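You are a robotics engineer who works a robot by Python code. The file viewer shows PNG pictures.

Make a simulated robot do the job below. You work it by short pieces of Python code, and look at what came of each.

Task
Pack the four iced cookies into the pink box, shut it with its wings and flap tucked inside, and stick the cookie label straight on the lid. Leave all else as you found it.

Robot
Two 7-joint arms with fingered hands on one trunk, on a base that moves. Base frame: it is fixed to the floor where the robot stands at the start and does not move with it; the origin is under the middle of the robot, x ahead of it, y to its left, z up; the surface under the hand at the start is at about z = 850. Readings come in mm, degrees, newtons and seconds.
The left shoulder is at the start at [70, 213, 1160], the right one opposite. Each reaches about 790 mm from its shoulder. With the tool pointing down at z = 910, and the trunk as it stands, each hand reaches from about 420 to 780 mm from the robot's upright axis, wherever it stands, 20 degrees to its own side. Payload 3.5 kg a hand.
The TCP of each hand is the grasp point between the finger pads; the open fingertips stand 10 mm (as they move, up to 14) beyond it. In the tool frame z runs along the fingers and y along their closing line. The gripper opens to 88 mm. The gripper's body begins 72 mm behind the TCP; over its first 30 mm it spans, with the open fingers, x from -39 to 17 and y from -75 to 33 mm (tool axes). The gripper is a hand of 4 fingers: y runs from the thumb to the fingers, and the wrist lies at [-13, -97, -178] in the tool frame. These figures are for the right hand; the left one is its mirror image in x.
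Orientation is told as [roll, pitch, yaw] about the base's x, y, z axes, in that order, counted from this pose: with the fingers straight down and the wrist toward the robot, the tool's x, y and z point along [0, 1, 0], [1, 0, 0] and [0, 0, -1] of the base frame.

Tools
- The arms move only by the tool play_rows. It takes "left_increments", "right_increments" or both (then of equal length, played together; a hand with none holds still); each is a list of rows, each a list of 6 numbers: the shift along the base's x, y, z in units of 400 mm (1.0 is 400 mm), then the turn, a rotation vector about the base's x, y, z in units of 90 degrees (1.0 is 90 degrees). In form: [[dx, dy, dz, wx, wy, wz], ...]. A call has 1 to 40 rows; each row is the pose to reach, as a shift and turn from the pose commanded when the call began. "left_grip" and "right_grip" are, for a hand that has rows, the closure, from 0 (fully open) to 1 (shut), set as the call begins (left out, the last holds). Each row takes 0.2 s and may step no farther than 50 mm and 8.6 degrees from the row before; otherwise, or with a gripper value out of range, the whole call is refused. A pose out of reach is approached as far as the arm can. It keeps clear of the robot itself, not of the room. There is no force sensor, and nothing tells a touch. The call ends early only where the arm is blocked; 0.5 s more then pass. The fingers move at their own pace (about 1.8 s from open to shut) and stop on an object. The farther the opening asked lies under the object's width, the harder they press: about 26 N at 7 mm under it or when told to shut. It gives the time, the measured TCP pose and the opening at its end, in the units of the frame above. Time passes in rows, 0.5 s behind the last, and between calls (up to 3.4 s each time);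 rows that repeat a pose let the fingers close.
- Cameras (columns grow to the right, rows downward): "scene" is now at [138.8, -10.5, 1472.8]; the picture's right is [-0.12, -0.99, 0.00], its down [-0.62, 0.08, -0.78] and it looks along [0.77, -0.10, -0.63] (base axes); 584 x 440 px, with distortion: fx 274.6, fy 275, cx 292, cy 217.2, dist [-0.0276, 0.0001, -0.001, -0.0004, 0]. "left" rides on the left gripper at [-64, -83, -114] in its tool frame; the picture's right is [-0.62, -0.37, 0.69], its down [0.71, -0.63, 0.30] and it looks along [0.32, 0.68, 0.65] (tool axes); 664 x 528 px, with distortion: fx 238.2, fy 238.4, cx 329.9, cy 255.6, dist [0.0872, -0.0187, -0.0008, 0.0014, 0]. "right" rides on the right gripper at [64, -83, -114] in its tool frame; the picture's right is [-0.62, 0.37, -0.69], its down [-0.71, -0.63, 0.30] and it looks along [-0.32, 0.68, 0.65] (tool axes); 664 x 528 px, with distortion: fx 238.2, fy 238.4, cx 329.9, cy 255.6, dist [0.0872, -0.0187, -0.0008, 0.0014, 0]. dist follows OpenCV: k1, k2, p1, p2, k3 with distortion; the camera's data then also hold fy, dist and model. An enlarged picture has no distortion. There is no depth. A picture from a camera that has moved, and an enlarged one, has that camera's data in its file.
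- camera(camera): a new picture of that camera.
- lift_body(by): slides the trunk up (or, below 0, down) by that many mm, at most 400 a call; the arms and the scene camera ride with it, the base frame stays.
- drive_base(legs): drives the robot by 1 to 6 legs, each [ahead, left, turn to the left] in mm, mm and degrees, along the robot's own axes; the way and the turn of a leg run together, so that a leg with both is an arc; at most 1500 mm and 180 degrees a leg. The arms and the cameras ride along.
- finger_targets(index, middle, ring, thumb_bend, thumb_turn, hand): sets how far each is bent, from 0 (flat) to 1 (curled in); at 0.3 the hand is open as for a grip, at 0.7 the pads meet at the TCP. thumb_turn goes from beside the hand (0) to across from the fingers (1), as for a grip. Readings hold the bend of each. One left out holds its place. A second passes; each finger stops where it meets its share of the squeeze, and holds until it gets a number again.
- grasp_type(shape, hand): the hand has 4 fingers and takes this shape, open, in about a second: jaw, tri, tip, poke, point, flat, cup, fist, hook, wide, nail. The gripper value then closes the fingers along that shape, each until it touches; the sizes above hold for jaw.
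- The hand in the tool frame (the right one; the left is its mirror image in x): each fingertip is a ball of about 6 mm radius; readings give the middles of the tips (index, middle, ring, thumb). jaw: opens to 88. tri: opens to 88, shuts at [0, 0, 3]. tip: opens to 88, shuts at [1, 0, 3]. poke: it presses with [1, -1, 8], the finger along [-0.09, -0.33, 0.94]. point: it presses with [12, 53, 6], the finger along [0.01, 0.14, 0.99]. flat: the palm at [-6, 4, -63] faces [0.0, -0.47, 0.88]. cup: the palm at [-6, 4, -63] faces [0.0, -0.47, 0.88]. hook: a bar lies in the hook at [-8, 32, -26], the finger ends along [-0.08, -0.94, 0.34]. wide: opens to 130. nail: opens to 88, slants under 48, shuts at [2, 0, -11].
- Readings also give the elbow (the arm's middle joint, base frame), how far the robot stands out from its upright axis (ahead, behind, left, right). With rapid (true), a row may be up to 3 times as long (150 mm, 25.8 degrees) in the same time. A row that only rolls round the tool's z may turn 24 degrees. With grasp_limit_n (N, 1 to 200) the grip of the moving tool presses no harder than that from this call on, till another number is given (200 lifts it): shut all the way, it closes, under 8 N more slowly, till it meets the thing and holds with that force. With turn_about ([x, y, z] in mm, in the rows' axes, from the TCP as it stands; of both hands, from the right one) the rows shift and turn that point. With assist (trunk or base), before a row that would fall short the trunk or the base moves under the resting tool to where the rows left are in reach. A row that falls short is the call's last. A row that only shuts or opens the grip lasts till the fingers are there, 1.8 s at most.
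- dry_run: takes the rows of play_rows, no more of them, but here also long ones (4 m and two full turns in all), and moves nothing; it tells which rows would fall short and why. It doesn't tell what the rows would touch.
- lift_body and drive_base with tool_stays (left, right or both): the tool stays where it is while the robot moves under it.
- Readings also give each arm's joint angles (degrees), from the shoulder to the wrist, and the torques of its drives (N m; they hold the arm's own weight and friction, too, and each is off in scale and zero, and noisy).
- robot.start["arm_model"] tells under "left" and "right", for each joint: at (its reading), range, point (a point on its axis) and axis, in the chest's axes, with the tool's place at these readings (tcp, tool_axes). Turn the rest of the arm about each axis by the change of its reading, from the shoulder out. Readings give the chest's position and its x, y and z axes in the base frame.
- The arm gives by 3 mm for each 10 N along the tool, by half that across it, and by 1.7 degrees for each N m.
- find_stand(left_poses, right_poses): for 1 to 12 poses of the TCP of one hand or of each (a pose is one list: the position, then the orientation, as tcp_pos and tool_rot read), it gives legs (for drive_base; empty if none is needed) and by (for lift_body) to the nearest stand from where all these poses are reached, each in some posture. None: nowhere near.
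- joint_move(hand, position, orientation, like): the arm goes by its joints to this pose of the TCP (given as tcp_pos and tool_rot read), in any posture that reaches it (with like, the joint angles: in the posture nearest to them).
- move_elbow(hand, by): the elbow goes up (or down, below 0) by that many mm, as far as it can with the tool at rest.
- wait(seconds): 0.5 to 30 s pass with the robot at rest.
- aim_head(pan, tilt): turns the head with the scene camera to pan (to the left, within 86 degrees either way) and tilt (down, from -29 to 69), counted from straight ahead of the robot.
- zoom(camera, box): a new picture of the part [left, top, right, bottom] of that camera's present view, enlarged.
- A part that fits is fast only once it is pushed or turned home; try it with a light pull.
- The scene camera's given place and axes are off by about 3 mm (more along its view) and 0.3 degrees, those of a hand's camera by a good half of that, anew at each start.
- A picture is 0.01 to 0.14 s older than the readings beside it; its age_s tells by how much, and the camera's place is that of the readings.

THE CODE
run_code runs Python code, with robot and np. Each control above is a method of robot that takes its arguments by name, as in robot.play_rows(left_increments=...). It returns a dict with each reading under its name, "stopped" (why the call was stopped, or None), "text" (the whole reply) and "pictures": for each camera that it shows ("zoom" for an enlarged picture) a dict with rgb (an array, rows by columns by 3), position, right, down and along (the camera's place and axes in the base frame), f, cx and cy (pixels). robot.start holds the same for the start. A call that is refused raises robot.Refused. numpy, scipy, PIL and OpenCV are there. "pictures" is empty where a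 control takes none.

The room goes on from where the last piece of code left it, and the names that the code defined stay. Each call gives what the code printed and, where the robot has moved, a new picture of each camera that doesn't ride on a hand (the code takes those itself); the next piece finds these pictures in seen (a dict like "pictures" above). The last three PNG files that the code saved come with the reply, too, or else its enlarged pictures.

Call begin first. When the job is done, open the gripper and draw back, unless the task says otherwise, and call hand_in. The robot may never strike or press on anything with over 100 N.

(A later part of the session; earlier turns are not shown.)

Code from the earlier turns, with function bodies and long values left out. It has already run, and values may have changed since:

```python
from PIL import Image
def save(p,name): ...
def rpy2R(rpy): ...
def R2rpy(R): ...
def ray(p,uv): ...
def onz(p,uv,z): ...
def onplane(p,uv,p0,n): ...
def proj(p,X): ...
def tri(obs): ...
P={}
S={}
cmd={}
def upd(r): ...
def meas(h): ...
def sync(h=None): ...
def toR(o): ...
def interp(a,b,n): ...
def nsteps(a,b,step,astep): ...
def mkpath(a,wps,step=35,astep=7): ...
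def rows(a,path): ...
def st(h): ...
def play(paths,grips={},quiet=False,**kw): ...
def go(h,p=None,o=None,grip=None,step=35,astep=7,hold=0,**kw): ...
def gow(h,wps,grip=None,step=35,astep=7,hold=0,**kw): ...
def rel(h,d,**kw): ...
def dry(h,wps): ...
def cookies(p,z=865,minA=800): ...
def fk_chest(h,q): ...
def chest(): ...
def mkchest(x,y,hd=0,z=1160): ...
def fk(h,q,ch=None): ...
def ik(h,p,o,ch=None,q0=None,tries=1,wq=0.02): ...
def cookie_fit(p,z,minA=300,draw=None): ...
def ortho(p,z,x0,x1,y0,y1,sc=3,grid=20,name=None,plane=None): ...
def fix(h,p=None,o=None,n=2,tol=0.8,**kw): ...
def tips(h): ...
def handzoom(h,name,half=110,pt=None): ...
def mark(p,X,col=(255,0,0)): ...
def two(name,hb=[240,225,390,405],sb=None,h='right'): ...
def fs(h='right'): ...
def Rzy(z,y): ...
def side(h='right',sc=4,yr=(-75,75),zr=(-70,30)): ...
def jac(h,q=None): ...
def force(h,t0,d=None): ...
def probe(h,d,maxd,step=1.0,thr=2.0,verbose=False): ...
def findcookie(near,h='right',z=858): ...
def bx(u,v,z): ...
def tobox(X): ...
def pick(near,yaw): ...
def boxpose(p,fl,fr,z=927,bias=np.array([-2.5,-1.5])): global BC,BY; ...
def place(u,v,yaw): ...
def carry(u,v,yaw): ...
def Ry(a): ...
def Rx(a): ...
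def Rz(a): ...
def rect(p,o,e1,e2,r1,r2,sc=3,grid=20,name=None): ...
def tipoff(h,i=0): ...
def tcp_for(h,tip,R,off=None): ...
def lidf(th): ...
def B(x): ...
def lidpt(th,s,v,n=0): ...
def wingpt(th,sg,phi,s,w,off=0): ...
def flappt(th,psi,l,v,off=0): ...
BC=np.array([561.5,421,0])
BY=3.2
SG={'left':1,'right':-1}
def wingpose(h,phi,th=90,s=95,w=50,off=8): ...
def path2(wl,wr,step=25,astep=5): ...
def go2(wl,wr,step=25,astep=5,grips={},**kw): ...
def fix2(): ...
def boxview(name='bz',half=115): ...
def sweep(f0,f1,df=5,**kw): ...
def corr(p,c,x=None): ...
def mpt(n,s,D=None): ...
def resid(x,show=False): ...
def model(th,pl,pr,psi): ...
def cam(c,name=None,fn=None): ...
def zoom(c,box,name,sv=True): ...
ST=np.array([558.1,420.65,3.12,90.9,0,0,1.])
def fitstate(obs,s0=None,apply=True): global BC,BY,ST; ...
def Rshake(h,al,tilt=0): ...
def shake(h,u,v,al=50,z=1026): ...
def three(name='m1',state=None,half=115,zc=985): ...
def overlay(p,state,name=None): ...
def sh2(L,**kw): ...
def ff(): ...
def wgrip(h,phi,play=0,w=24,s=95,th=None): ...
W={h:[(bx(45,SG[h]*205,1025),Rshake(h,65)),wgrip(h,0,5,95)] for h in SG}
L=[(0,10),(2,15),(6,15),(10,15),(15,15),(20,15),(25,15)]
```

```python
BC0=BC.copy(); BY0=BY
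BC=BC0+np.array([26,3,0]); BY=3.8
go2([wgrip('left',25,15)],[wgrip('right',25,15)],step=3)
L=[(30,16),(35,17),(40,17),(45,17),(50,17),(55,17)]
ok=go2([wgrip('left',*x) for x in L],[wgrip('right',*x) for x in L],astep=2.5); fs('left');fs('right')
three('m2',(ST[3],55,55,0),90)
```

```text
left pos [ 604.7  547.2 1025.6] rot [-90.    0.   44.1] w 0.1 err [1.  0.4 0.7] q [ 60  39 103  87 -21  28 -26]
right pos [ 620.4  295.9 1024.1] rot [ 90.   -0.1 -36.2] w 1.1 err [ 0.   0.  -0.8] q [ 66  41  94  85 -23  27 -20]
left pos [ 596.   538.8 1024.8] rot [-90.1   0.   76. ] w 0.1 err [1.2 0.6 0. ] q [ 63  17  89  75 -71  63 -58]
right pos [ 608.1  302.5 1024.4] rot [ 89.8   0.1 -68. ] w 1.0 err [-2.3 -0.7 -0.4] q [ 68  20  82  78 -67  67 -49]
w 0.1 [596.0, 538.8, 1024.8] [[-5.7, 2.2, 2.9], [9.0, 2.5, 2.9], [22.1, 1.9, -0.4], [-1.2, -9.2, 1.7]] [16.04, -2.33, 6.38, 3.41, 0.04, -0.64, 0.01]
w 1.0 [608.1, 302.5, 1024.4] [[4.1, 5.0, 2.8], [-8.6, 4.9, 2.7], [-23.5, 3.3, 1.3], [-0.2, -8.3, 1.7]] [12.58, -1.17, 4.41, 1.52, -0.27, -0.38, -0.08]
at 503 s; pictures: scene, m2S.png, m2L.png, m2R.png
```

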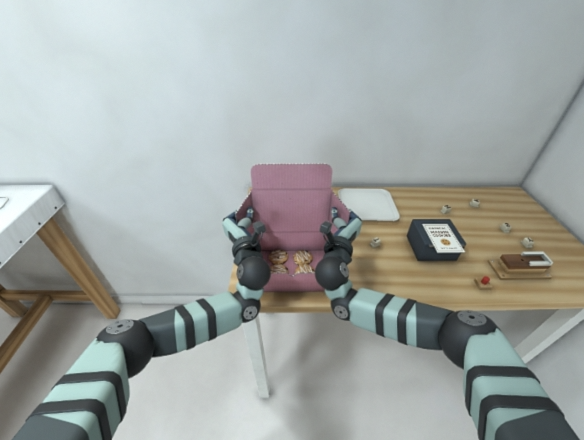

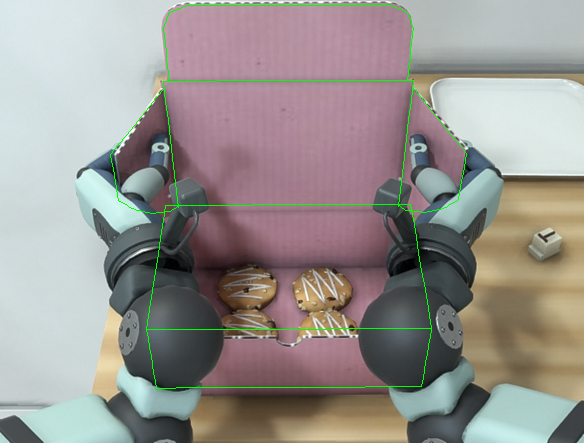

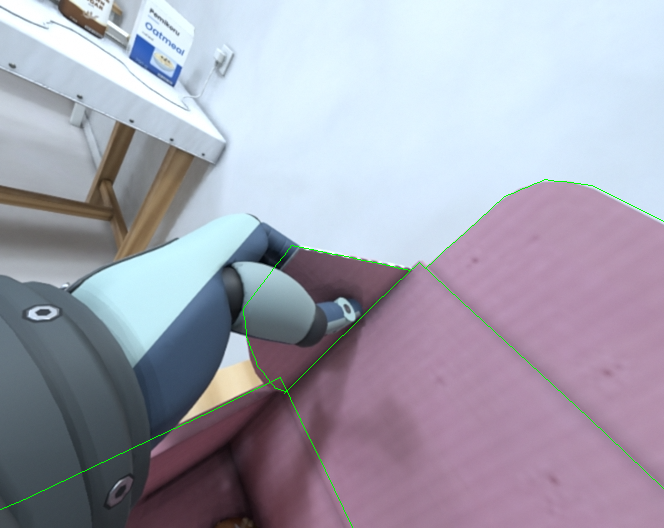

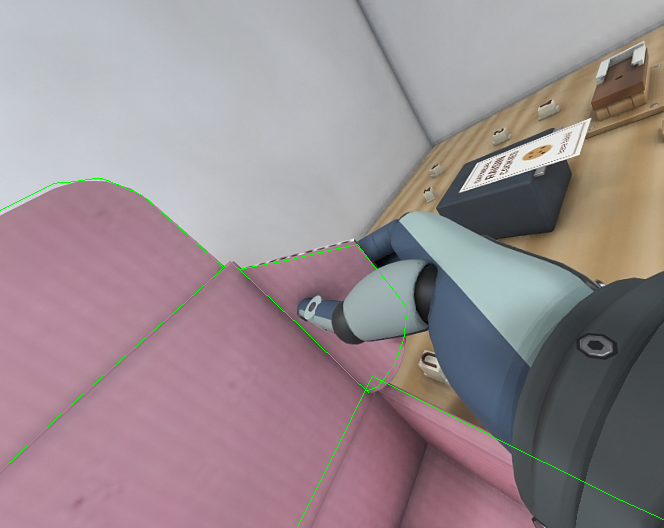

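```python
L=[(58,17),(62,17)]
ok=go2([wgrip('left',*x) for x in L],[wgrip('right',*x) for x in L],astep=2)
L=[(60,10),(56,0)]
ok=go2([wgrip('left',*x) for x in L],[wgrip('right',*x) for x in L],astep=2.5)
three('m1',(ST[3],56,56,0),90)
play({h:[cmd[h]]*8 for h in SG},{'left':0.1,'right':0.1},grasp_limit_n=200)
three('m2',(ST[3],56,56,0),90)
```

```text
left pos [ 592.8  536.3 1025.6] rot [-89.9  -0.1  82.8] w 0.1 err [-0.6  0.7  0.9] q [ 64   9  86  66 -82  68 -65]
right pos [ 607.4  302.7 1024.8] rot [ 90.2  -0.2 -75.2] w 0.4 err [-1.3 -2.9  0.1] q [ 70  12  76  68 -78  75 -55]
left pos [ 594.5  539.3 1027. ] rot [-90.    0.2  60.2] w 0.1 err [-0.   1.4  2.2] q [ 59  31  98  88 -44  49 -42]
right pos [ 609.1  301.  1024.4] rot [ 89.9   0.  -52.1] w 0.6 err [-1.  -2.5 -0.4] q [ 65  34  89  88 -42  50 -33]
left pos [ 594.1  538.1 1026.1] rot [-90.    0.1  60.1] w 79.2 err [-0.4  0.2  1.3] q [ 59  30  98  88 -44  49 -42]
right pos [ 609.6  302.8 1022.3] rot [ 89.9  -0.1 -52.2] w 79.0 err [-0.5 -0.7 -2.5] q [ 65  33  89  88 -42  50 -33]
at 510 s; pictures: scene, m2S.png, m2L.png, m2R.png
```

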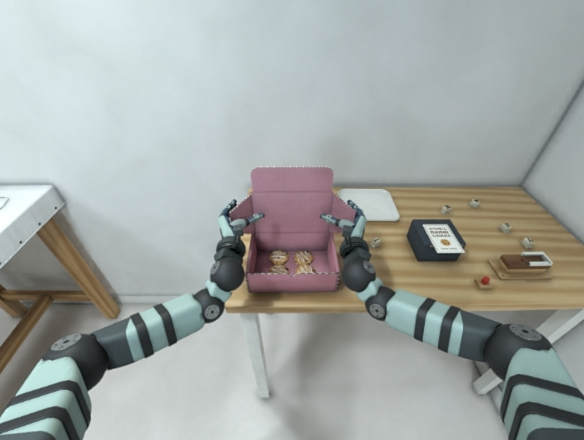

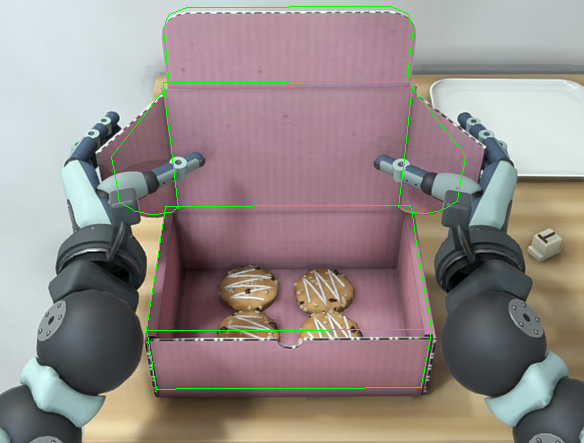

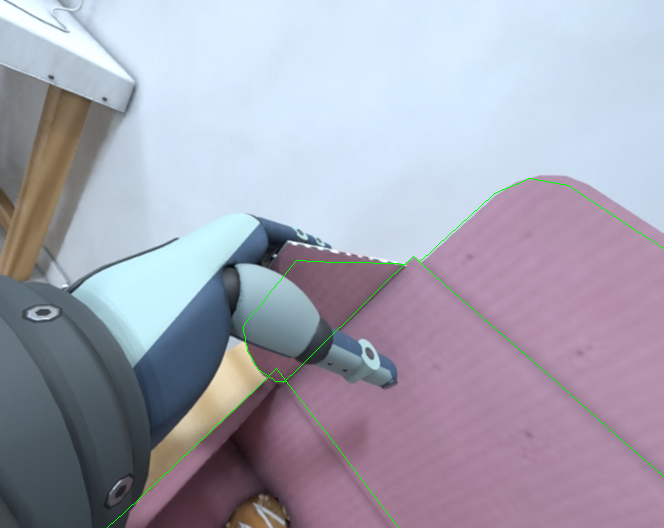

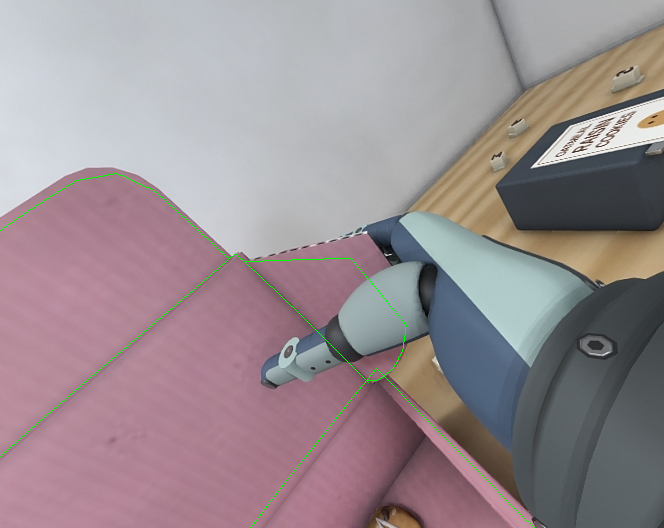

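```python
assert go2([wgrip('left',40,5,40),wgrip('left',35,5,105)],[wgrip('right',40,5,40),wgrip('right',35,5,105)],step=10,astep=3)
for h in SG: upd(robot.finger_targets(index=0.25,middle=0.25,ring=0.25,thumb_bend=0.1,thumb_turn=0.1,hand=h))
three('m1',None,90)
upd(robot.wait(seconds=3)); fs('left');fs('right')
```

```text
left pos [ 547.8  606.8 1026.2] rot [-89.8   0.1  43.7] w 79.2 err [-1.7 -0.8  1.9] q [ 57  55 102 100 -23  26 -23]
right pos [ 575.7  227.7 1024.6] rot [ 89.9   0.3 -36.4] w 79.0 err [ 1.  -0.7  0.3] q [ 64  56  92  98 -26  25 -19]
w 126.1 [548.1, 606.7, 1026.0] [[-6.2, 53.5, -0.1], [8.8, 56.5, 3.0], [23.4, 55.4, -1.9], [-88.0, -42.1, -63.3]] [12.88, 2.69, 9.26, 2.71, -1.04, -0.25, -0.03]
w 126.1 [575.8, 227.8, 1024.3] [[5.0, 54.6, 0.1], [-8.4, 57.3, 1.7], [-24.8, 55.9, -2.3], [88.0, -41.7, -63.2]] [10.68, 2.93, 6.55, 1.34, -1.42, -0.24, 0.0]
at 518 s; pictures: scene, m1S.png, m1L.png, m1R.png
```

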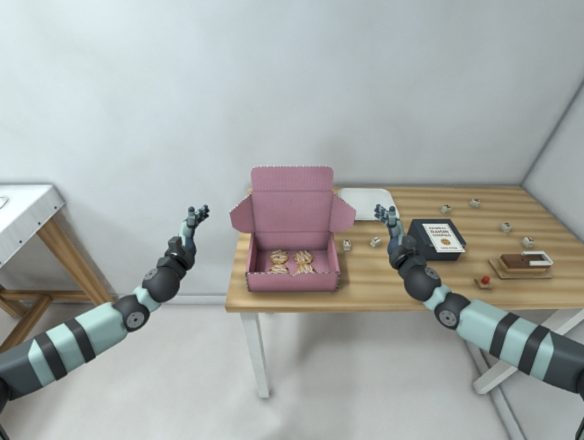

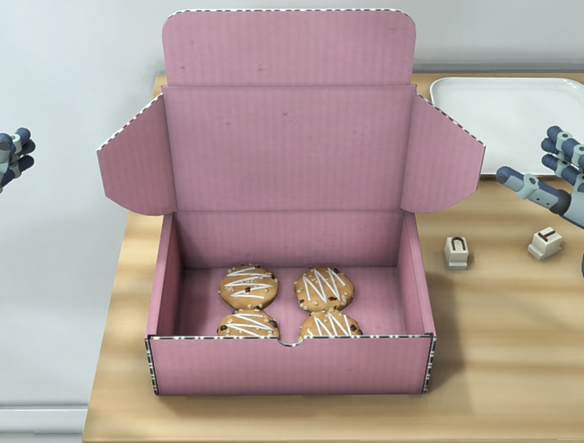

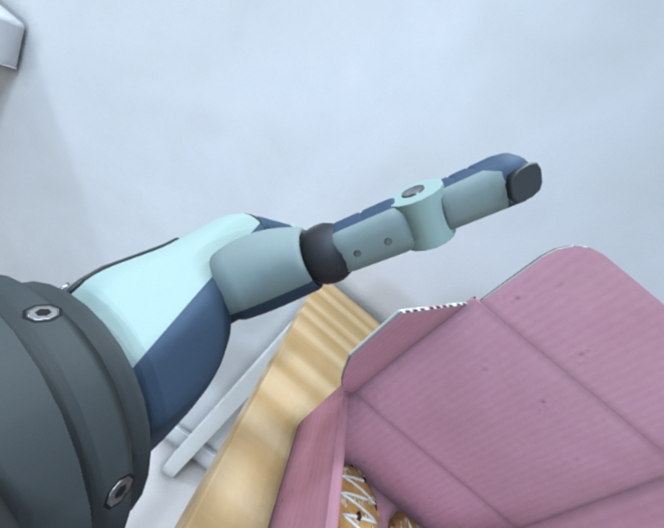

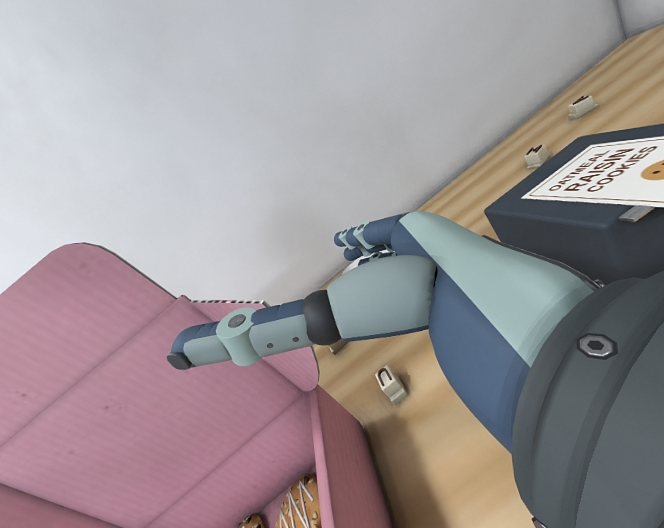

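```python
fitstate({'S':dict(FL=(146,337),FR=(436,335),FLb=(156,394),FRb=(426,393),lidL=(162,88),lidR=(417,86),fM=(288,10),wL=(97,153),wR=(486,147),wL2=(106,197),wR2=(475,193)),'L':dict(lidL=(474,298),wL=(399,311),wL2=(349,358)),'R':dict(lidR=(183,295),wR=(264,302),BR=(318,388))},s0=[545,417,3.8,90,38,38,0])
def wpush(h,phi,w=52,s=92,th=None,off=7.5):
    th=ST[3] if th is None else th
    R=Rshake(h,np.interp(phi,[35,90],[70,55])); return tcp_for(h,B(wingpt(th,SG[h],phi,s,w,off)),R,[0,56,2]),R
def wsweep(fl,fr=None,**kw):
    fr=fl if fr is None else fr
    return go2([wpush('left',f,**kw) for f in fl],[wpush('right',f,**kw) for f in fr],step=12,astep=3)
assert go2([wpush('left',30,off=30),wpush('left',30)],[wpush('right',30,off=30),wpush('right',30)],step=12,astep=3)
fix2(); TL=np.array(S['left_joint torques']);TR=np.array(S['right_joint torques'])
wsweep(np.arange(35,81,5)); fs('left');fs('right')
three('m1',(ST[3],80,80,0),90)
```

```text
state x,y,yaw,lid,wingL,wingR,flap [542.  415.    3.9  89.2  41.4  36.7  -0.1] res [0.8 0.7 1.5 1.4 2.  1.  1.7 0.5 0.3 0.1 2.  0.5 1.4 0.6 2.1 1.6 4.5]
left pos [ 531.6  550.8 1021.1] rot [-90.    0.1  24.2] w 126.1 err [-0.   0.7 -0.6] q [ 59  54 101  96 -14   6 -19]
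right pos [ 549.9  279.6 1021.2] rot [ 90.2   0.1 -16.2] w 126.1 err [-0.2 -0.1 -0.5] q [ 67  55  89  94 -20   4 -14]
left pos [ 531.8  548.5 1021.5] rot [-90.2  -0.3  23.6] w 126.1 err [ 0.2 -1.6 -0.2] q [ 59  53 101  96 -15   5 -20]
right pos [ 551.6  279.5 1021.7] rot [ 89.7   0.1 -16.2] w 126.0 err [ 1.5 -0.2 -0. ] q [ 68  55  89  94 -19   4 -14]
left pos [ 509.1  505.1 1023.2] rot [-89.7  -0.1  36.2] w 126.7 err [-0.  -0.   1.9] q [ 55  48  99 108 -28  32 -33]
right pos [ 522.   317.6 1020.5] rot [ 89.7  -0.2 -28.6] w 126.9 err [ 0.3 -3.5 -0.8] q [ 62  50  90 108 -30  30 -27]
w 126.7 [509.1, 505.1, 1023.2] [[-6.4, 55.7, 0.6], [8.8, 56.5, 3.0], [23.3, 57.1, -2.4], [-88.0, -42.1, -63.3]] [12.57, 0.36, 8.17, 4.77, -0.71, -0.78, 0.0]
w 126.9 [522.0, 317.6, 1020.5] [[5.2, 54.8, 0.1], [-8.7, 55.9, 1.4], [-24.8, 55.9, -2.3], [88.0, -41.7, -63.2]] [10.37, 0.98, 6.02, 2.64, -1.01, -0.76, 0.05]
at 524 s; pictures: scene, m1S.png, m1L.png, m1R.png
```

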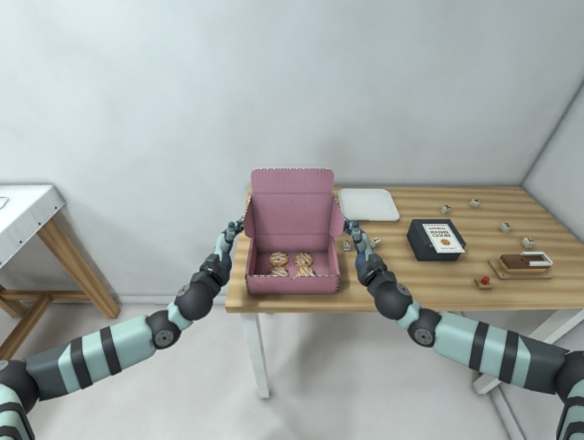

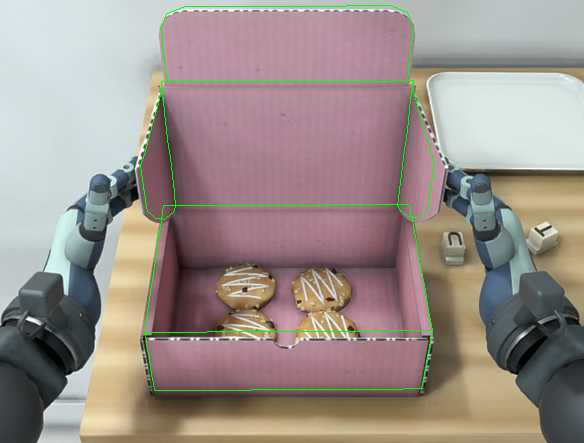

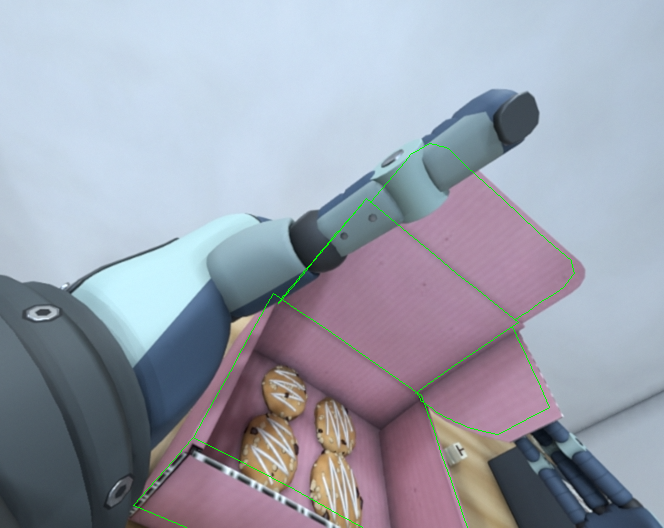

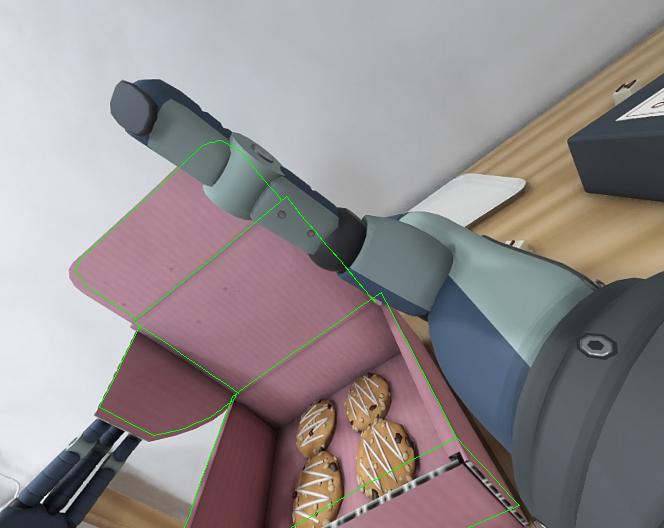

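```python
BC=BC+np.array([-3,0,0])
fl=np.linspace(84,116,9); fr=np.linspace(86,122,9)
wsweep(fl,fr); fs('left');fs('right')
three('m1',(ST[3],115,115,0),90); import shutil; shutil.copy('m1S.png','held.png'); P['S1'],P['L1'],P['R1']=P['S'],P['L'],P['R']
wsweep(np.linspace(110,80,6))
go2([wpush('left',80,off=30)],[wpush('right',80,off=30)],step=10)
three('m2',(ST[3],90,90,0),90)
Image.fromarray(np.hstack([np.array(Image.open('held.png')),np.array(Image.open('m2S.png'))])).save('m2S.png')
```

```text
left pos [ 509.8  469.6 1023. ] rot [-89.7  -0.1  38.8] w 126.3 err [ 0.  -1.   1.7] q [ 54  40  99 108 -34  38 -40]
right pos [ 518.8  359.9 1020.7] rot [ 89.7  -0.1 -30.9] w 126.6 err [-0.4 -1.3 -0.6] q [ 62  42  89 107 -36  38 -33]
w 126.3 [509.8, 469.6, 1023.0] [[-6.4, 55.7, 0.6], [9.0, 54.2, 3.4], [23.3, 57.1, -2.4], [-88.0, -42.1, -63.3]] [13.58, -0.03, 8.22, 4.18, -0.56, -0.64, 0.03]
w 126.6 [518.8, 359.9, 1020.7] [[6.1, 56.4, -0.9], [-3.7, 60.8, 0.9], [-24.8, 55.9, -2.3], [88.0, -41.7, -63.2]] [10.93, 1.39, 6.03, 2.76, -1.08, -0.66, 0.0]
left pos [ 507.1  503.3 1022.9] rot [-89.7   0.   36.1] w 126.0 err [ 1.  -1.8  1.6] q [ 55  48  99 109 -28  32 -33]
right pos [ 518.3  319.4 1020.3] rot [ 89.7   0.  -28.2] w 126.2 err [-0.4 -1.7 -1. ] q [ 62  51  90 108 -30  30 -28]
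left pos [ 508.4  526.3 1020.6] rot [-89.7   0.   36.1] w 126.0 err [-0.1 -1.2 -0.7] q [ 54  51 101 108 -26  29 -30]
right pos [ 524.   297.3 1020.3] rot [ 89.7   0.  -28.2] w 126.2 err [-0.1 -2.  -1. ] q [ 62  54  90 107 -29  27 -25]
at 531 s; pictures: scene, m2L.png, m2R.png, m2S.png
```

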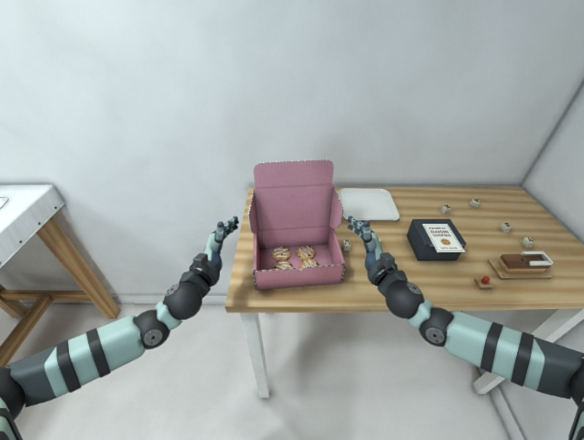

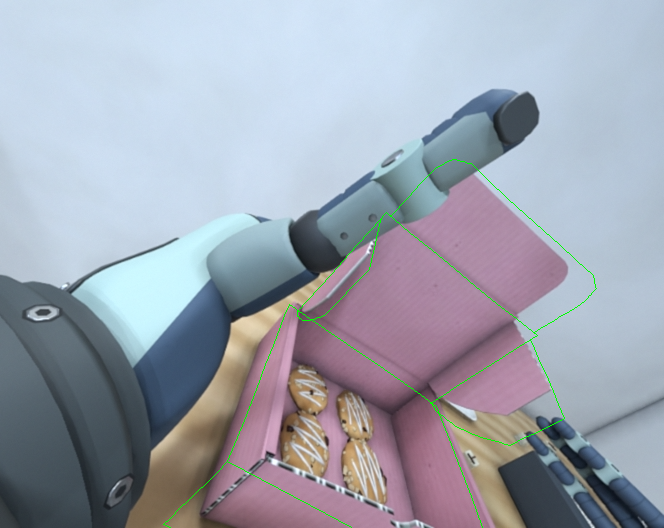

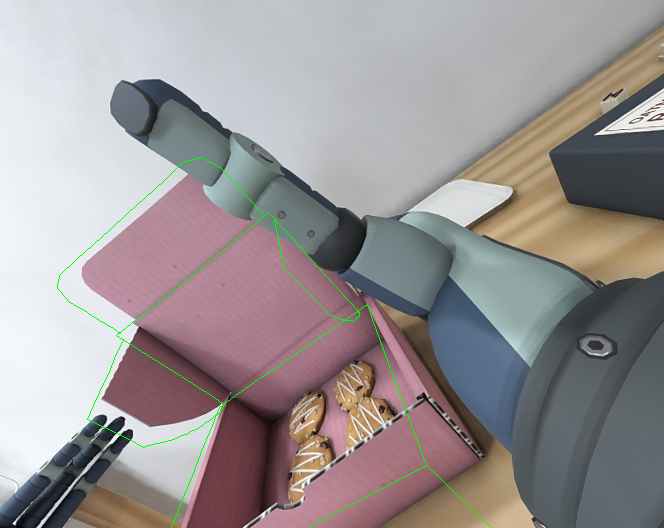

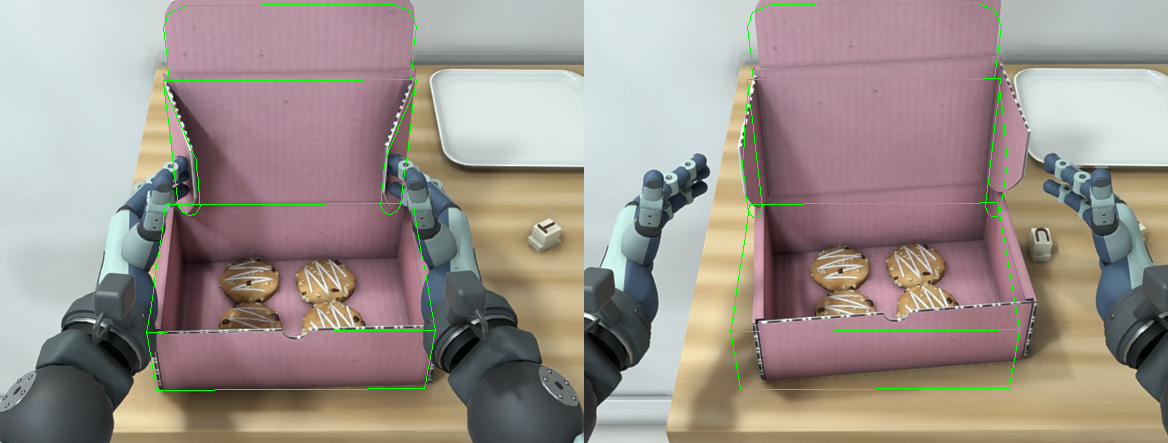

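```python
fitstate({'S':dict(FL=(170,322),FR=(451,300),FLb=(178,379),FRb=(444,355),lidL=(171,72),lidR=(417,62),wL=(157,146),wR=(445,131),wR2=(438,178)),'L':dict(lidR=(520,316),wR=(549,392),wR2=(507,414),FL=(268,456),FLb=(203,513),wL=(371,250),BL=(295,305)),'R':dict(wL=(104,398),wL2=(150,425),FR=(427,396),FRb=(484,456),lidL=(134,325),BL=(228,395))},s0=[560,405,8,90,88,82,0])
three('m1',ST[3:],90)
p=P['S']; print('stamp U',onz(p,(459,252),850))
```

```text
state x,y,yaw,lid,wingL,wingR,flap [560.1 403.6   8.8  91.8  78.2  81.    0. ] res [1.9 1.2 1.7 4.  4.6 6.6 1.7 0.6 0.3 2.9 2.2 2.5 2.7 1.9 5.3 3.1 2.4 1.9 2.  1.  4.7 3.3]
stamp U [665.22 230.79 850.  ]
at 531 s; pictures: m1S.png, m1L.png, m1R.png
```

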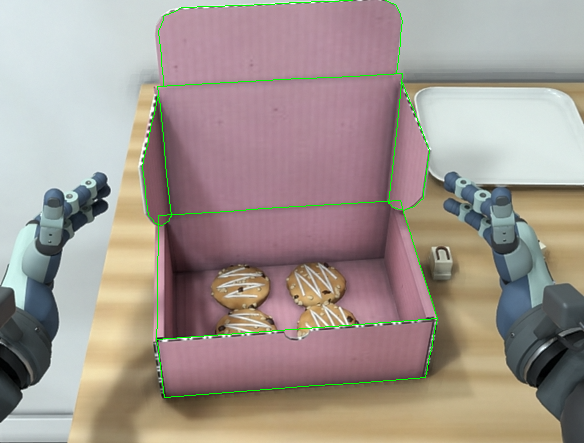

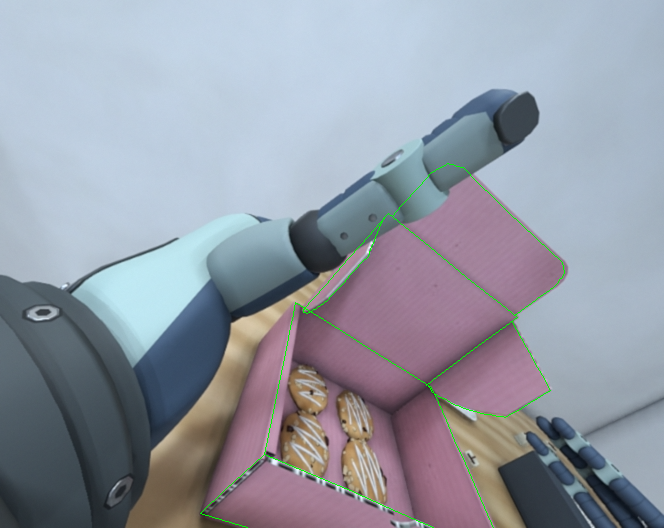

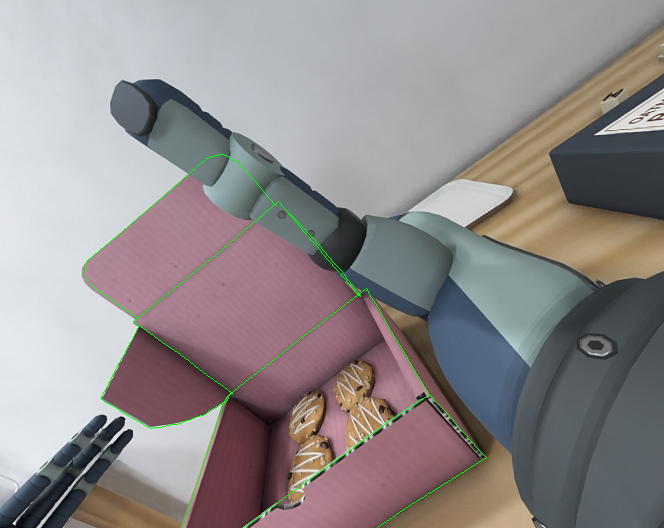

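```python
def fgrip(psi,play=0,l=24,v=0,th=None,dz=0):
    th=ST[3] if th is None else th
    return B(flappt(th,psi,l,v,0))+[0,0,dz], Rz(BY)@rpy2R([0,-(psi+play+90-th),0])
def fpush(psi,l=56,v=0,th=None,off=7.5,pitch=0):
    th=ST[3] if th is None else th; R=Rz(BY)@rpy2R([0,pitch,0])
    return tcp_for('right',B(flappt(th,psi,l,v,off)),R,[-8,50,2]),R
for b in [(-20,385,3.3,1160),(30,390,3.3,1160),(30,440,3.3,1160),(0,480,8,1160),(30,440,3.3,1230)]:
    ch=mkchest(*b); q0=[120,50,70,90,50,0,0]; print(b)
    for n,(p,R) in [('above',fgrip(0,0,100)),('g0',fgrip(0)),('g35',fgrip(35,17)),('g60',fgrip(60,17)),('g72',fgrip(72,17)),('p45',fpush(45)),('p105',fpush(105))]:
        q,e=ik('right',p,R,ch,q0=q0); q0=q; print('  ',n,q.round(0),round(e,1),[x.round(0) for x in fk('right',q,ch)[2][3::2]])
```

```text
(-20, 385, 3.3, 1160)
   above [129. -17.  21.  35.  30. -55. -12.] 0.1 [array([ 286.,  286., 1317.]), array([ 552.,  390., 1356.])]
   g0 [129. -13.  27.  52.  29. -38.  -9.] 0.0 [array([ 290.,  269., 1321.]), array([ 549.,  389., 1280.])]
   g35 [136. -15.  28.  99.  39.  48.  22.] 0.0 [array([ 267.,  276., 1347.]), array([ 429.,  371., 1135.])]
   g60 [113.  -2.  42.  95.  45.  92.   5.] 0.0 [array([ 336.,  221., 1258.]), array([ 424.,  370., 1040.])]
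   g72 [107.  -5.  37.  87.  42. 105.   7.] 0.0 [array([ 343.,  236., 1223.]), array([436., 372., 995.])]
   p45 [124.   7.  79.  72.  75.  -2. -28.] 0.0 [array([ 307.,  185., 1323.]), array([ 460.,  383., 1301.])]
   p105 [120.  11.  79.  86.  74.   5. -19.] 0.0 [array([ 318.,  164., 1305.]), array([ 437.,  380., 1249.])]
(30, 390, 3.3, 1160)
   above [136.  -7.  48.  54.  56. -35. -27.] 0.0 [array([ 320.,  250., 1357.]), array([ 552.,  390., 1356.])]
   g0 [132.  -2.  51.  68.  52. -21. -20.] 0.0 [array([ 339.,  225., 1342.]), array([ 549.,  389., 1280.])]
   g35 [130.  -1.  48. 109.  61.  59.  20.] 0.0 [array([ 344.,  221., 1337.]), array([ 429.,  371., 1135.])]
   g60 [107.   8.  56. 106.  54. 104.  -1.] 0.0 [array([ 397.,  181., 1233.]), array([ 424.,  370., 1040.])]
   g72 [113.  -5.  31. 102.  15. 113. -15.] 0.2 [array([ 386.,  237., 1251.]), array([436., 372., 995.])]
   p45 [140.   8.  62.  93.  60. -12.  -9.] 0.0 [array([ 309.,  179., 1380.]), array([ 460.,  383., 1301.])]
   p105 [137.   9.  62. 104.  59.  -4.  -1.] 0.0 [array([ 320.,  171., 1369.]), array([ 437.,  380., 1249.])]
(30, 440, 3.3, 1160)
   above [136.   3.  54.  61.  60. -28. -32.] 0.0 [array([ 325.,  250., 1363.]), array([ 552.,  390., 1356.])]
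   g0 [131.   8.  56.  75.  56. -15. -25.] 0.0 [array([ 343.,  225., 1342.]), array([ 549.,  389., 1280.])]
   g35 [127.  16.  51. 117.  50.  66.  -1.] 0.0 [array([ 354.,  183., 1321.]), array([ 429.,  371., 1135.])]
   g60 [115.  11.  44. 113.  45. 104.   1.] 0.0 [array([ 386.,  209., 1264.]), array([ 424.,  370., 1040.])]
   g72 [119.  -6.  18. 109.   1. 113. -15.] 5.5 [array([ 376.,  287., 1277.]), array([ 437.,  371., 1001.])]
   p45 [158.   3.  33. 103.  28. -20.   2.] 0.0 [array([ 242.,  241., 1425.]), array([ 460.,  383., 1301.])]
   p105 [156.   3.  34. 113.  28.  -9.   6.] 0.0 [array([ 251.,  240., 1421.]), array([ 437.,  380., 1249.])]
(0, 480, 8, 1160)
   above [136.  13.  51.  62.  61. -27. -38.] 0.0 [array([ 316.,  267., 1359.]), array([ 552.,  390., 1356.])]
   g0 [131.  18.  52.  75.  56. -15. -32.] 0.0 [array([ 332.,  239., 1336.]), array([ 549.,  389., 1280.])]
   g35 [135.  27.  33. 119.  19.  64. -23.] 0.0 [array([ 318.,  190., 1336.]), array([ 429.,  371., 1135.])]
   g60 [126.   7.  18. 116.  18. 101.  -1.] 0.0 [array([ 352.,  285., 1310.]), array([ 424.,  370., 1040.])]
   g72 [119.  -1.   7. 109.   0. 113.  -7.] 3.5 [array([ 363.,  326., 1281.]), array([437., 371., 999.])]
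   p45 [162.   3.  15. 105.  14. -20.   1.] 0.0 [array([ 214.,  289., 1432.]), array([ 460.,  383., 1301.])]
   p105 [160.   3.  15. 115.  14.  -9.   3.] 0.0 [array([ 222.,  290., 1429.]), array([ 437.,  380., 1249.])]
(30, 440, 3.3, 1230)
   above [129.   9.  60.  72.  60. -14. -29.] 0.0 [array([ 349.,  224., 1405.]), array([ 552.,  390., 1356.])]
   g0 [122.  11.  59.  79.  55.  -4. -25.] 0.0 [array([ 368.,  212., 1375.]), array([ 549.,  389., 1280.])]
   g35 [119.  13.  45. 114.  41.  76.  -5.] 0.0 [array([ 378.,  199., 1352.]), array([ 429.,  371., 1135.])]
   g60 [106.   5.  35. 106.  37. 109.   2.] 0.0 [array([ 399.,  241., 1292.]), array([ 424.,  370., 1040.])]
   g72 [108.  -9.  14. 100.   0. 113. -13.] 18.0 [array([ 391.,  300., 1293.]), array([ 442.,  370., 1011.])]
   p45 [152.   0.  31. 108.  24.  -8.   5.] 0.0 [array([ 270.,  255., 1479.]), array([ 460.,  383., 1301.])]
   p105 [148.  -1.  30. 116.  24.   2.   9.] 0.0 [array([ 285.,  262., 1467.]), array([ 437.,  380., 1249.])]
at 531 s; pictures: none, as the robot has not moved
```

```python
assert go2([(cmd['left'][0]+[-10,110,20],None)],[(cmd['right'][0]+[-10,-70,30],None)],step=15)
upd(robot.grasp_type(shape='jaw',hand='right'))
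wp=[([480,220,1130],Rshake('right',45)),([470,230,1200],Rz(BY)@rpy2R([0,-20,0]))]
dry('right',wp)
assert gow('right',wp,step=20,astep=5)
x,y,hd=S['robot x, y, heading']
r=upd(robot.drive_base(legs=[[100,24,0]])); print(r['stopped'], r['robot x, y, heading']); sync()
upd(robot.aim_head(pan=0,tilt=42)); sync(); st('left'); st('right')
wp=[(bx(20,-50,1200),fgrip(0)[1]),fgrip(0,0,105)]
dry('right',wp+[fgrip(0),fgrip(30,17),fgrip(60,17)])
```

```text
left pos [ 498.7  636.1 1042.2] rot [-89.8   0.   36.1] w 126.0 err [ 0.2 -1.4  0.9] q [ 57  68 101 108 -20  15 -18]
right pos [ 514.5  227.6 1051. ] rot [ 89.7   0.  -28.4] w 126.2 err [ 0.4 -1.7 -0.3] q [ 67  67  90 112 -23  20 -17]
every row is in reach
right fingertips at the last pose, as now bent (base frame): [[515.0, 241.0, 1214.0], [519.0, 227.0, 1213.0], [520.0, 214.0, 1217.0], [424.0, 223.0, 1182.0]]
right pos [ 471.3  229.6 1200.3] rot [ -0.5 -19.9   8.8] w 82.0 err [ 1.3 -0.4  0.3] q [132  46  85 107  74  12 -34]
None [7.1, 408.7, 3.6]
left pos [ 597.   667.4 1041.5] rot [-90.   -0.1  36.2] w 126.0 err [0. 0. 0.] q [ 56  68 103 108 -20  15 -18]
right pos [ 569.4  260.6 1200.9] rot [ -0.5 -19.9   8.8] w 82.0 err [0. 0. 0.] q [132  46  85 107  74  12 -34]
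every row is in reach
right fingertips at the last pose, as now bent (base frame): [[631.0, 420.0, 1132.0], [635.0, 405.0, 1134.0], [633.0, 392.0, 1135.0], [605.0, 410.0, 1038.0]]
at 542 s; pictures: scene
```

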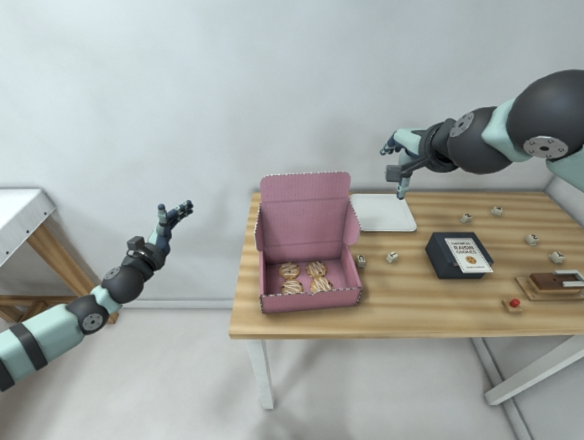

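```python
upd(robot.grasp_type(shape='poke',hand='left'))
lw=[(bx(10,265,1000),Rshake('left',112))]; dry('left',lw)
assert gow('left',lw,step=20,astep=5)
assert gow('right',wp,step=20,astep=4,grip=0.4); fix('right',n=1)
assert go('right',*fgrip(0),step=10); fix('right',n=1)
three('m1',ST[3:],100,zc=1010)
```

```text
every row is in reach
left fingertips at the last pose, as now bent (base frame): [[528.0, 665.0, 1003.0], [535.0, 703.0, 994.0], [534.0, 710.0, 981.0], [539.0, 695.0, 1013.0]]
left pos [ 529.1  668.1 1000.8] rot [-90.2   0.1 -13. ] w 0.2 err [-0.3  1.1  0.8] q [ 63  62  96  75  -9 -57 -14]
right pos [ 640.6  416.8 1177.1] rot [0.3 2.  8.8] w 52.2 err [ 0.5  0.8 -3. ] q [132  -5  54  44  65 -32 -39]
right pos [ 638.6  413.5 1181.9] rot [0.  1.9 8.8] w 52.2 err [-1.5 -2.5  1.8] q [132  -5  54  44  65 -32 -40]
right pos [ 636.8  413.9 1099.7] rot [0.  1.9 8.7] w 52.2 err [-0.7 -1.7  0.6] q [127   3  59  63  60 -16 -31]
right pos [ 638.9  416.  1099.1] rot [-0.1  1.9  8.8] w 52.2 err [ 1.4  0.4 -0. ] q [127   3  59  62  60 -16 -31]
at 552 s; pictures: scene, m1S.png, m1L.png, m1R.png
```

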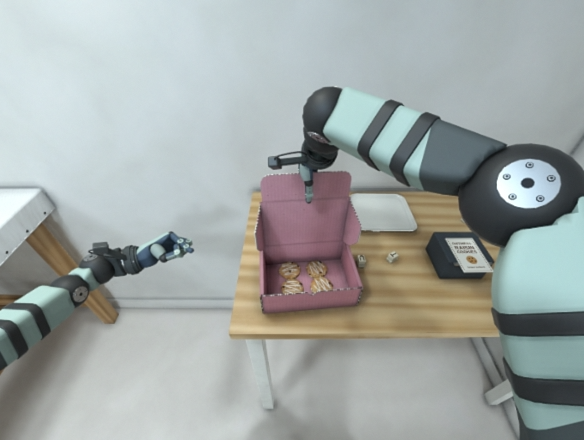

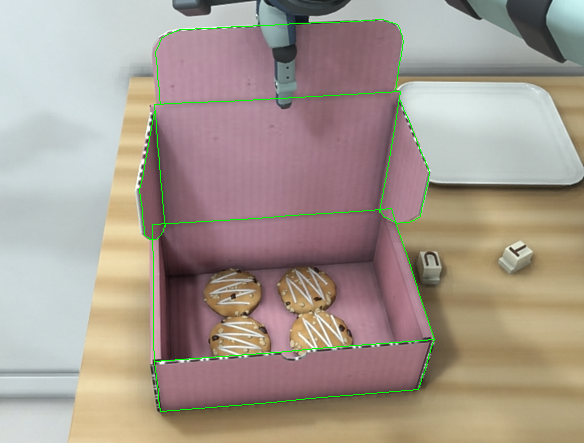

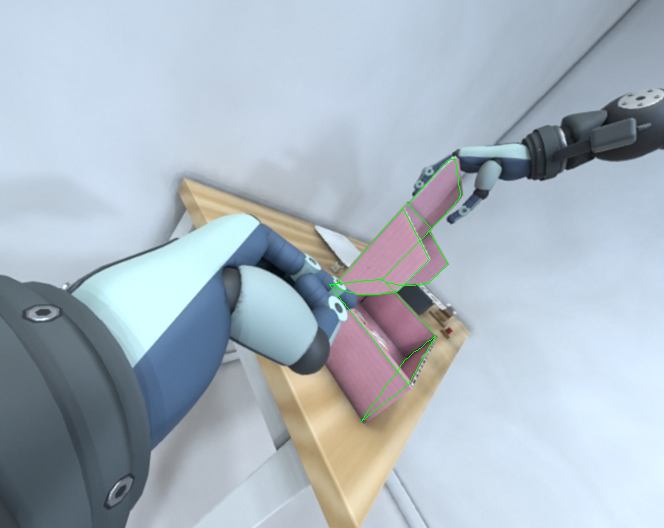

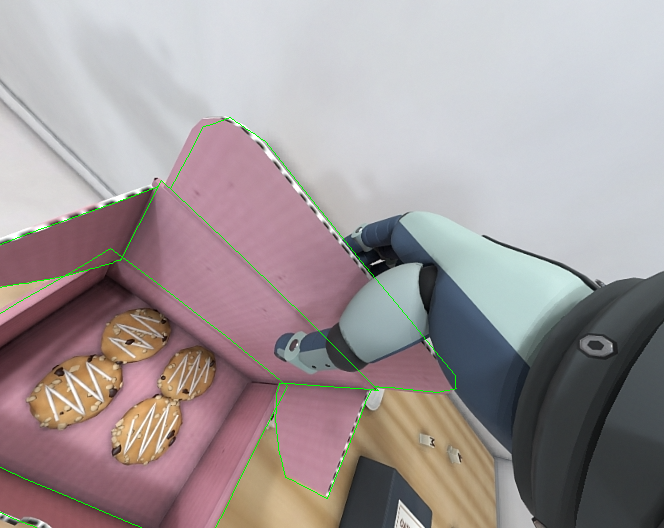

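```python
play({'right':[cmd['right']]*7},{'right':1},grasp_limit_n=10); fs()
L=[(0,5),(0,10),(2,15),(6,16),(10,17),(15,17),(20,17),(25,17),(30,17)]
ok=gow('right',[fgrip(*x,dz=-1) for x in L],astep=2.5); fs()
three('m1',(ST[3],ST[4],ST[5],30),100,zc=1010)
```

```text
right pos [ 639.   415.6 1098.8] rot [0.  1.9 8.8] w 0.0 err [ 1.5  0.  -0.3] q [127   3  59  62  60 -16 -31]
w 0.0 [639.0, 415.6, 1098.8] [[3.7, 4.0, 3.6], [-9.6, 4.2, 3.5], [-24.0, 3.2, -0.5], [0.8, -7.0, 2.0]] [14.2, 2.54, 3.47, -3.79, -0.63, 0.38, 0.12]
right pos [ 626.   414.2 1097.7] rot [ -0.8 -44.9   9.4] w 0.0 err [0.4 0.5 2.4] q [126  15  56 108  49  56  -8]
w 0.0 [626.0, 414.2, 1097.7] [[6.3, 4.1, 3.0], [-9.0, 1.8, 2.5], [-23.2, 2.1, 0.6], [-0.4, -7.6, 1.4]] [11.11, 1.09, 3.8, -2.88, -0.16, 0.75, 0.11]
at 560 s; pictures: scene, m1S.png, m1L.png, m1R.png
```

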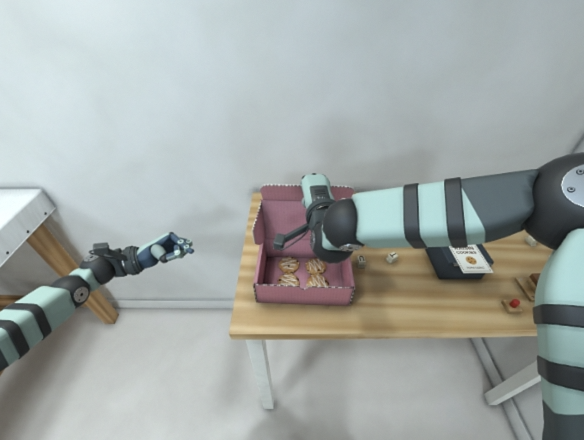

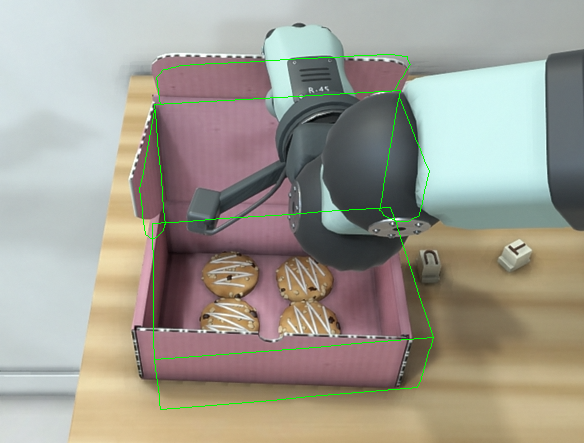

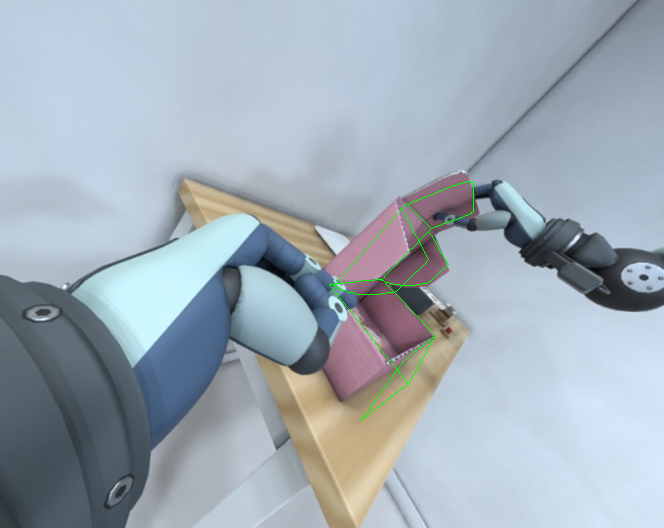

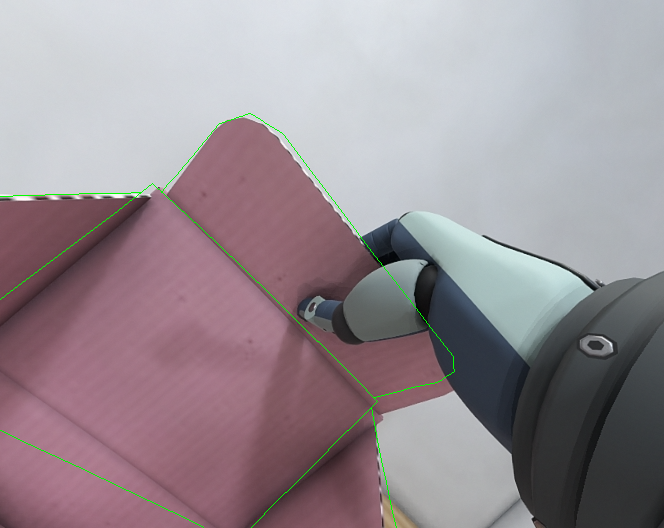

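```python
fitstate({'S':dict(FL=(133,327),FR=(411,336),FLb=(141,378),FRb=(399,388),lidL=(152,97),wL=(129,173),wL2=(137,212),fM=(280,57)),'L':dict(FL=(386,364),FLb=(342,400),FR=(433,338),lidL=(400,198),wL=(421,256),wR=(449,270),fL=(464,171)),'R':dict(lidL=(157,187),lidR=(381,417))},s0=[585,418,2,80,78,81,20])
overlay(P['S'],ST[3:],'o1');overlay(P['L'],ST[3:],'o2');overlay(P['R'],ST[3:],'o3');
print('TCP in box',tobox(meas('right')[0]),meas('right')[0][2],' flap pt',flappt(ST[3],ST[6],24,0))
```

```text
state x,y,yaw,lid,wingL,wingR,flap [573.5 414.5   1.7  85.8  78.   69.3  19.3] res [ 2.3  1.3  2.   1.6  2.3  6.1  5.3  2.7  2.1  4.9  1.9  1.5 12.3  0.5  1.9  2.8  2.4]
TCP in box [52.4 -1.8] 1097.7  flap pt [  52.72    0.   1096.82]
at 560 s; pictures: o1.png, o2.png, o3.png
```

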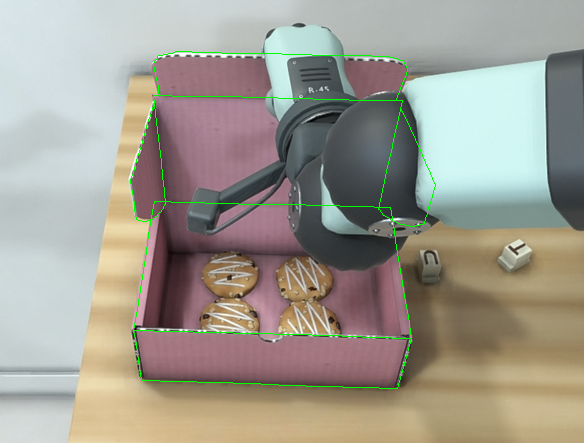

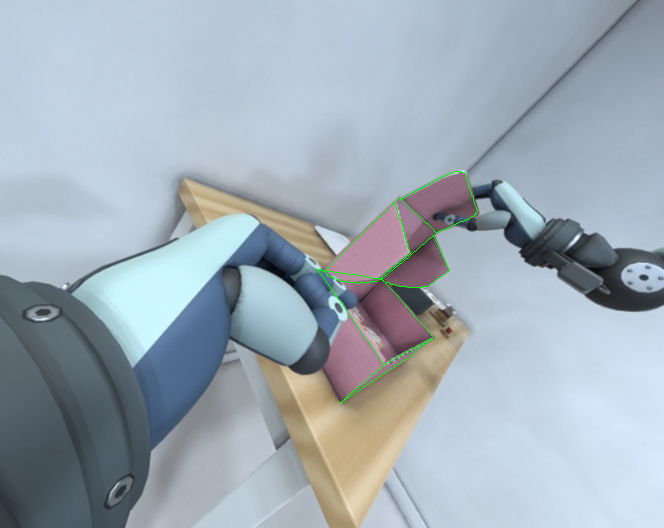

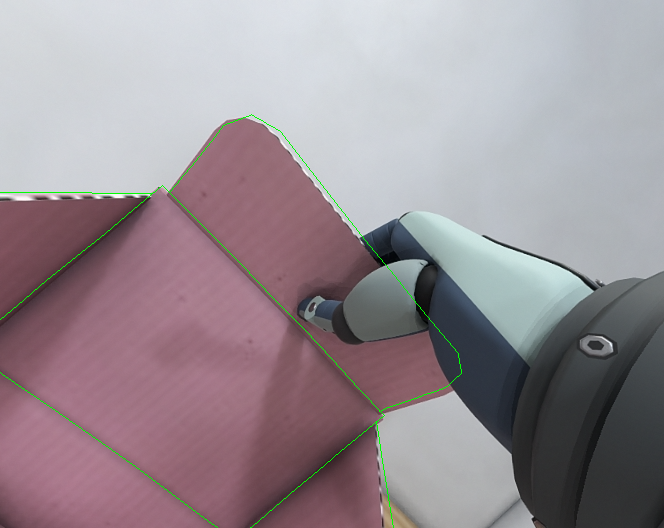

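```python
p0=cmd['right'][0].copy()
BY=2.5
go('right',p0,fgrip(19,22)[1],astep=1.5,quiet=True)
hit,log=probe('right',[0,0,-1],6,step=0.8,thr=3.0); print(log)
dz0=cmd['right'][0]-fgrip(19,22)[0]; print(dz0)
L=[(24,22),(29,22),(34,22),(39,22)]
ok=gow('right',[(fgrip(*x)[0]+dz0,fgrip(*x)[1]) for x in L],astep=2.5); fs()
three('m1',(ST[3],ST[4],80,39),100,zc=1010)
```

```text
[(0.8, 1096.9, 0.1), (1.6, 1096.5, 1.3), (2.4, 1096.4, 1.6), (3.2, 1097.9, 2.8), (4.0, 1097.6, 3.9)]
[-0.72 -3.02 -5.58]
right pos [ 620.   414.2 1088.5] rot [ -1.1 -64.9   3.6] w 0.8 err [1.4 0.8 1.8] q [100  14  75 104  78  96   2]
w 0.8 [620.0, 414.2, 1088.5] [[5.9, 4.9, 2.2], [-9.8, 3.2, 3.1], [-23.1, 3.7, -0.3], [-0.8, -7.9, 2.4]] [11.68, 1.0, 4.71, -0.79, -0.2, 0.47, 0.23]
at 566 s; pictures: scene, m1S.png, m1L.png, m1R.png
```

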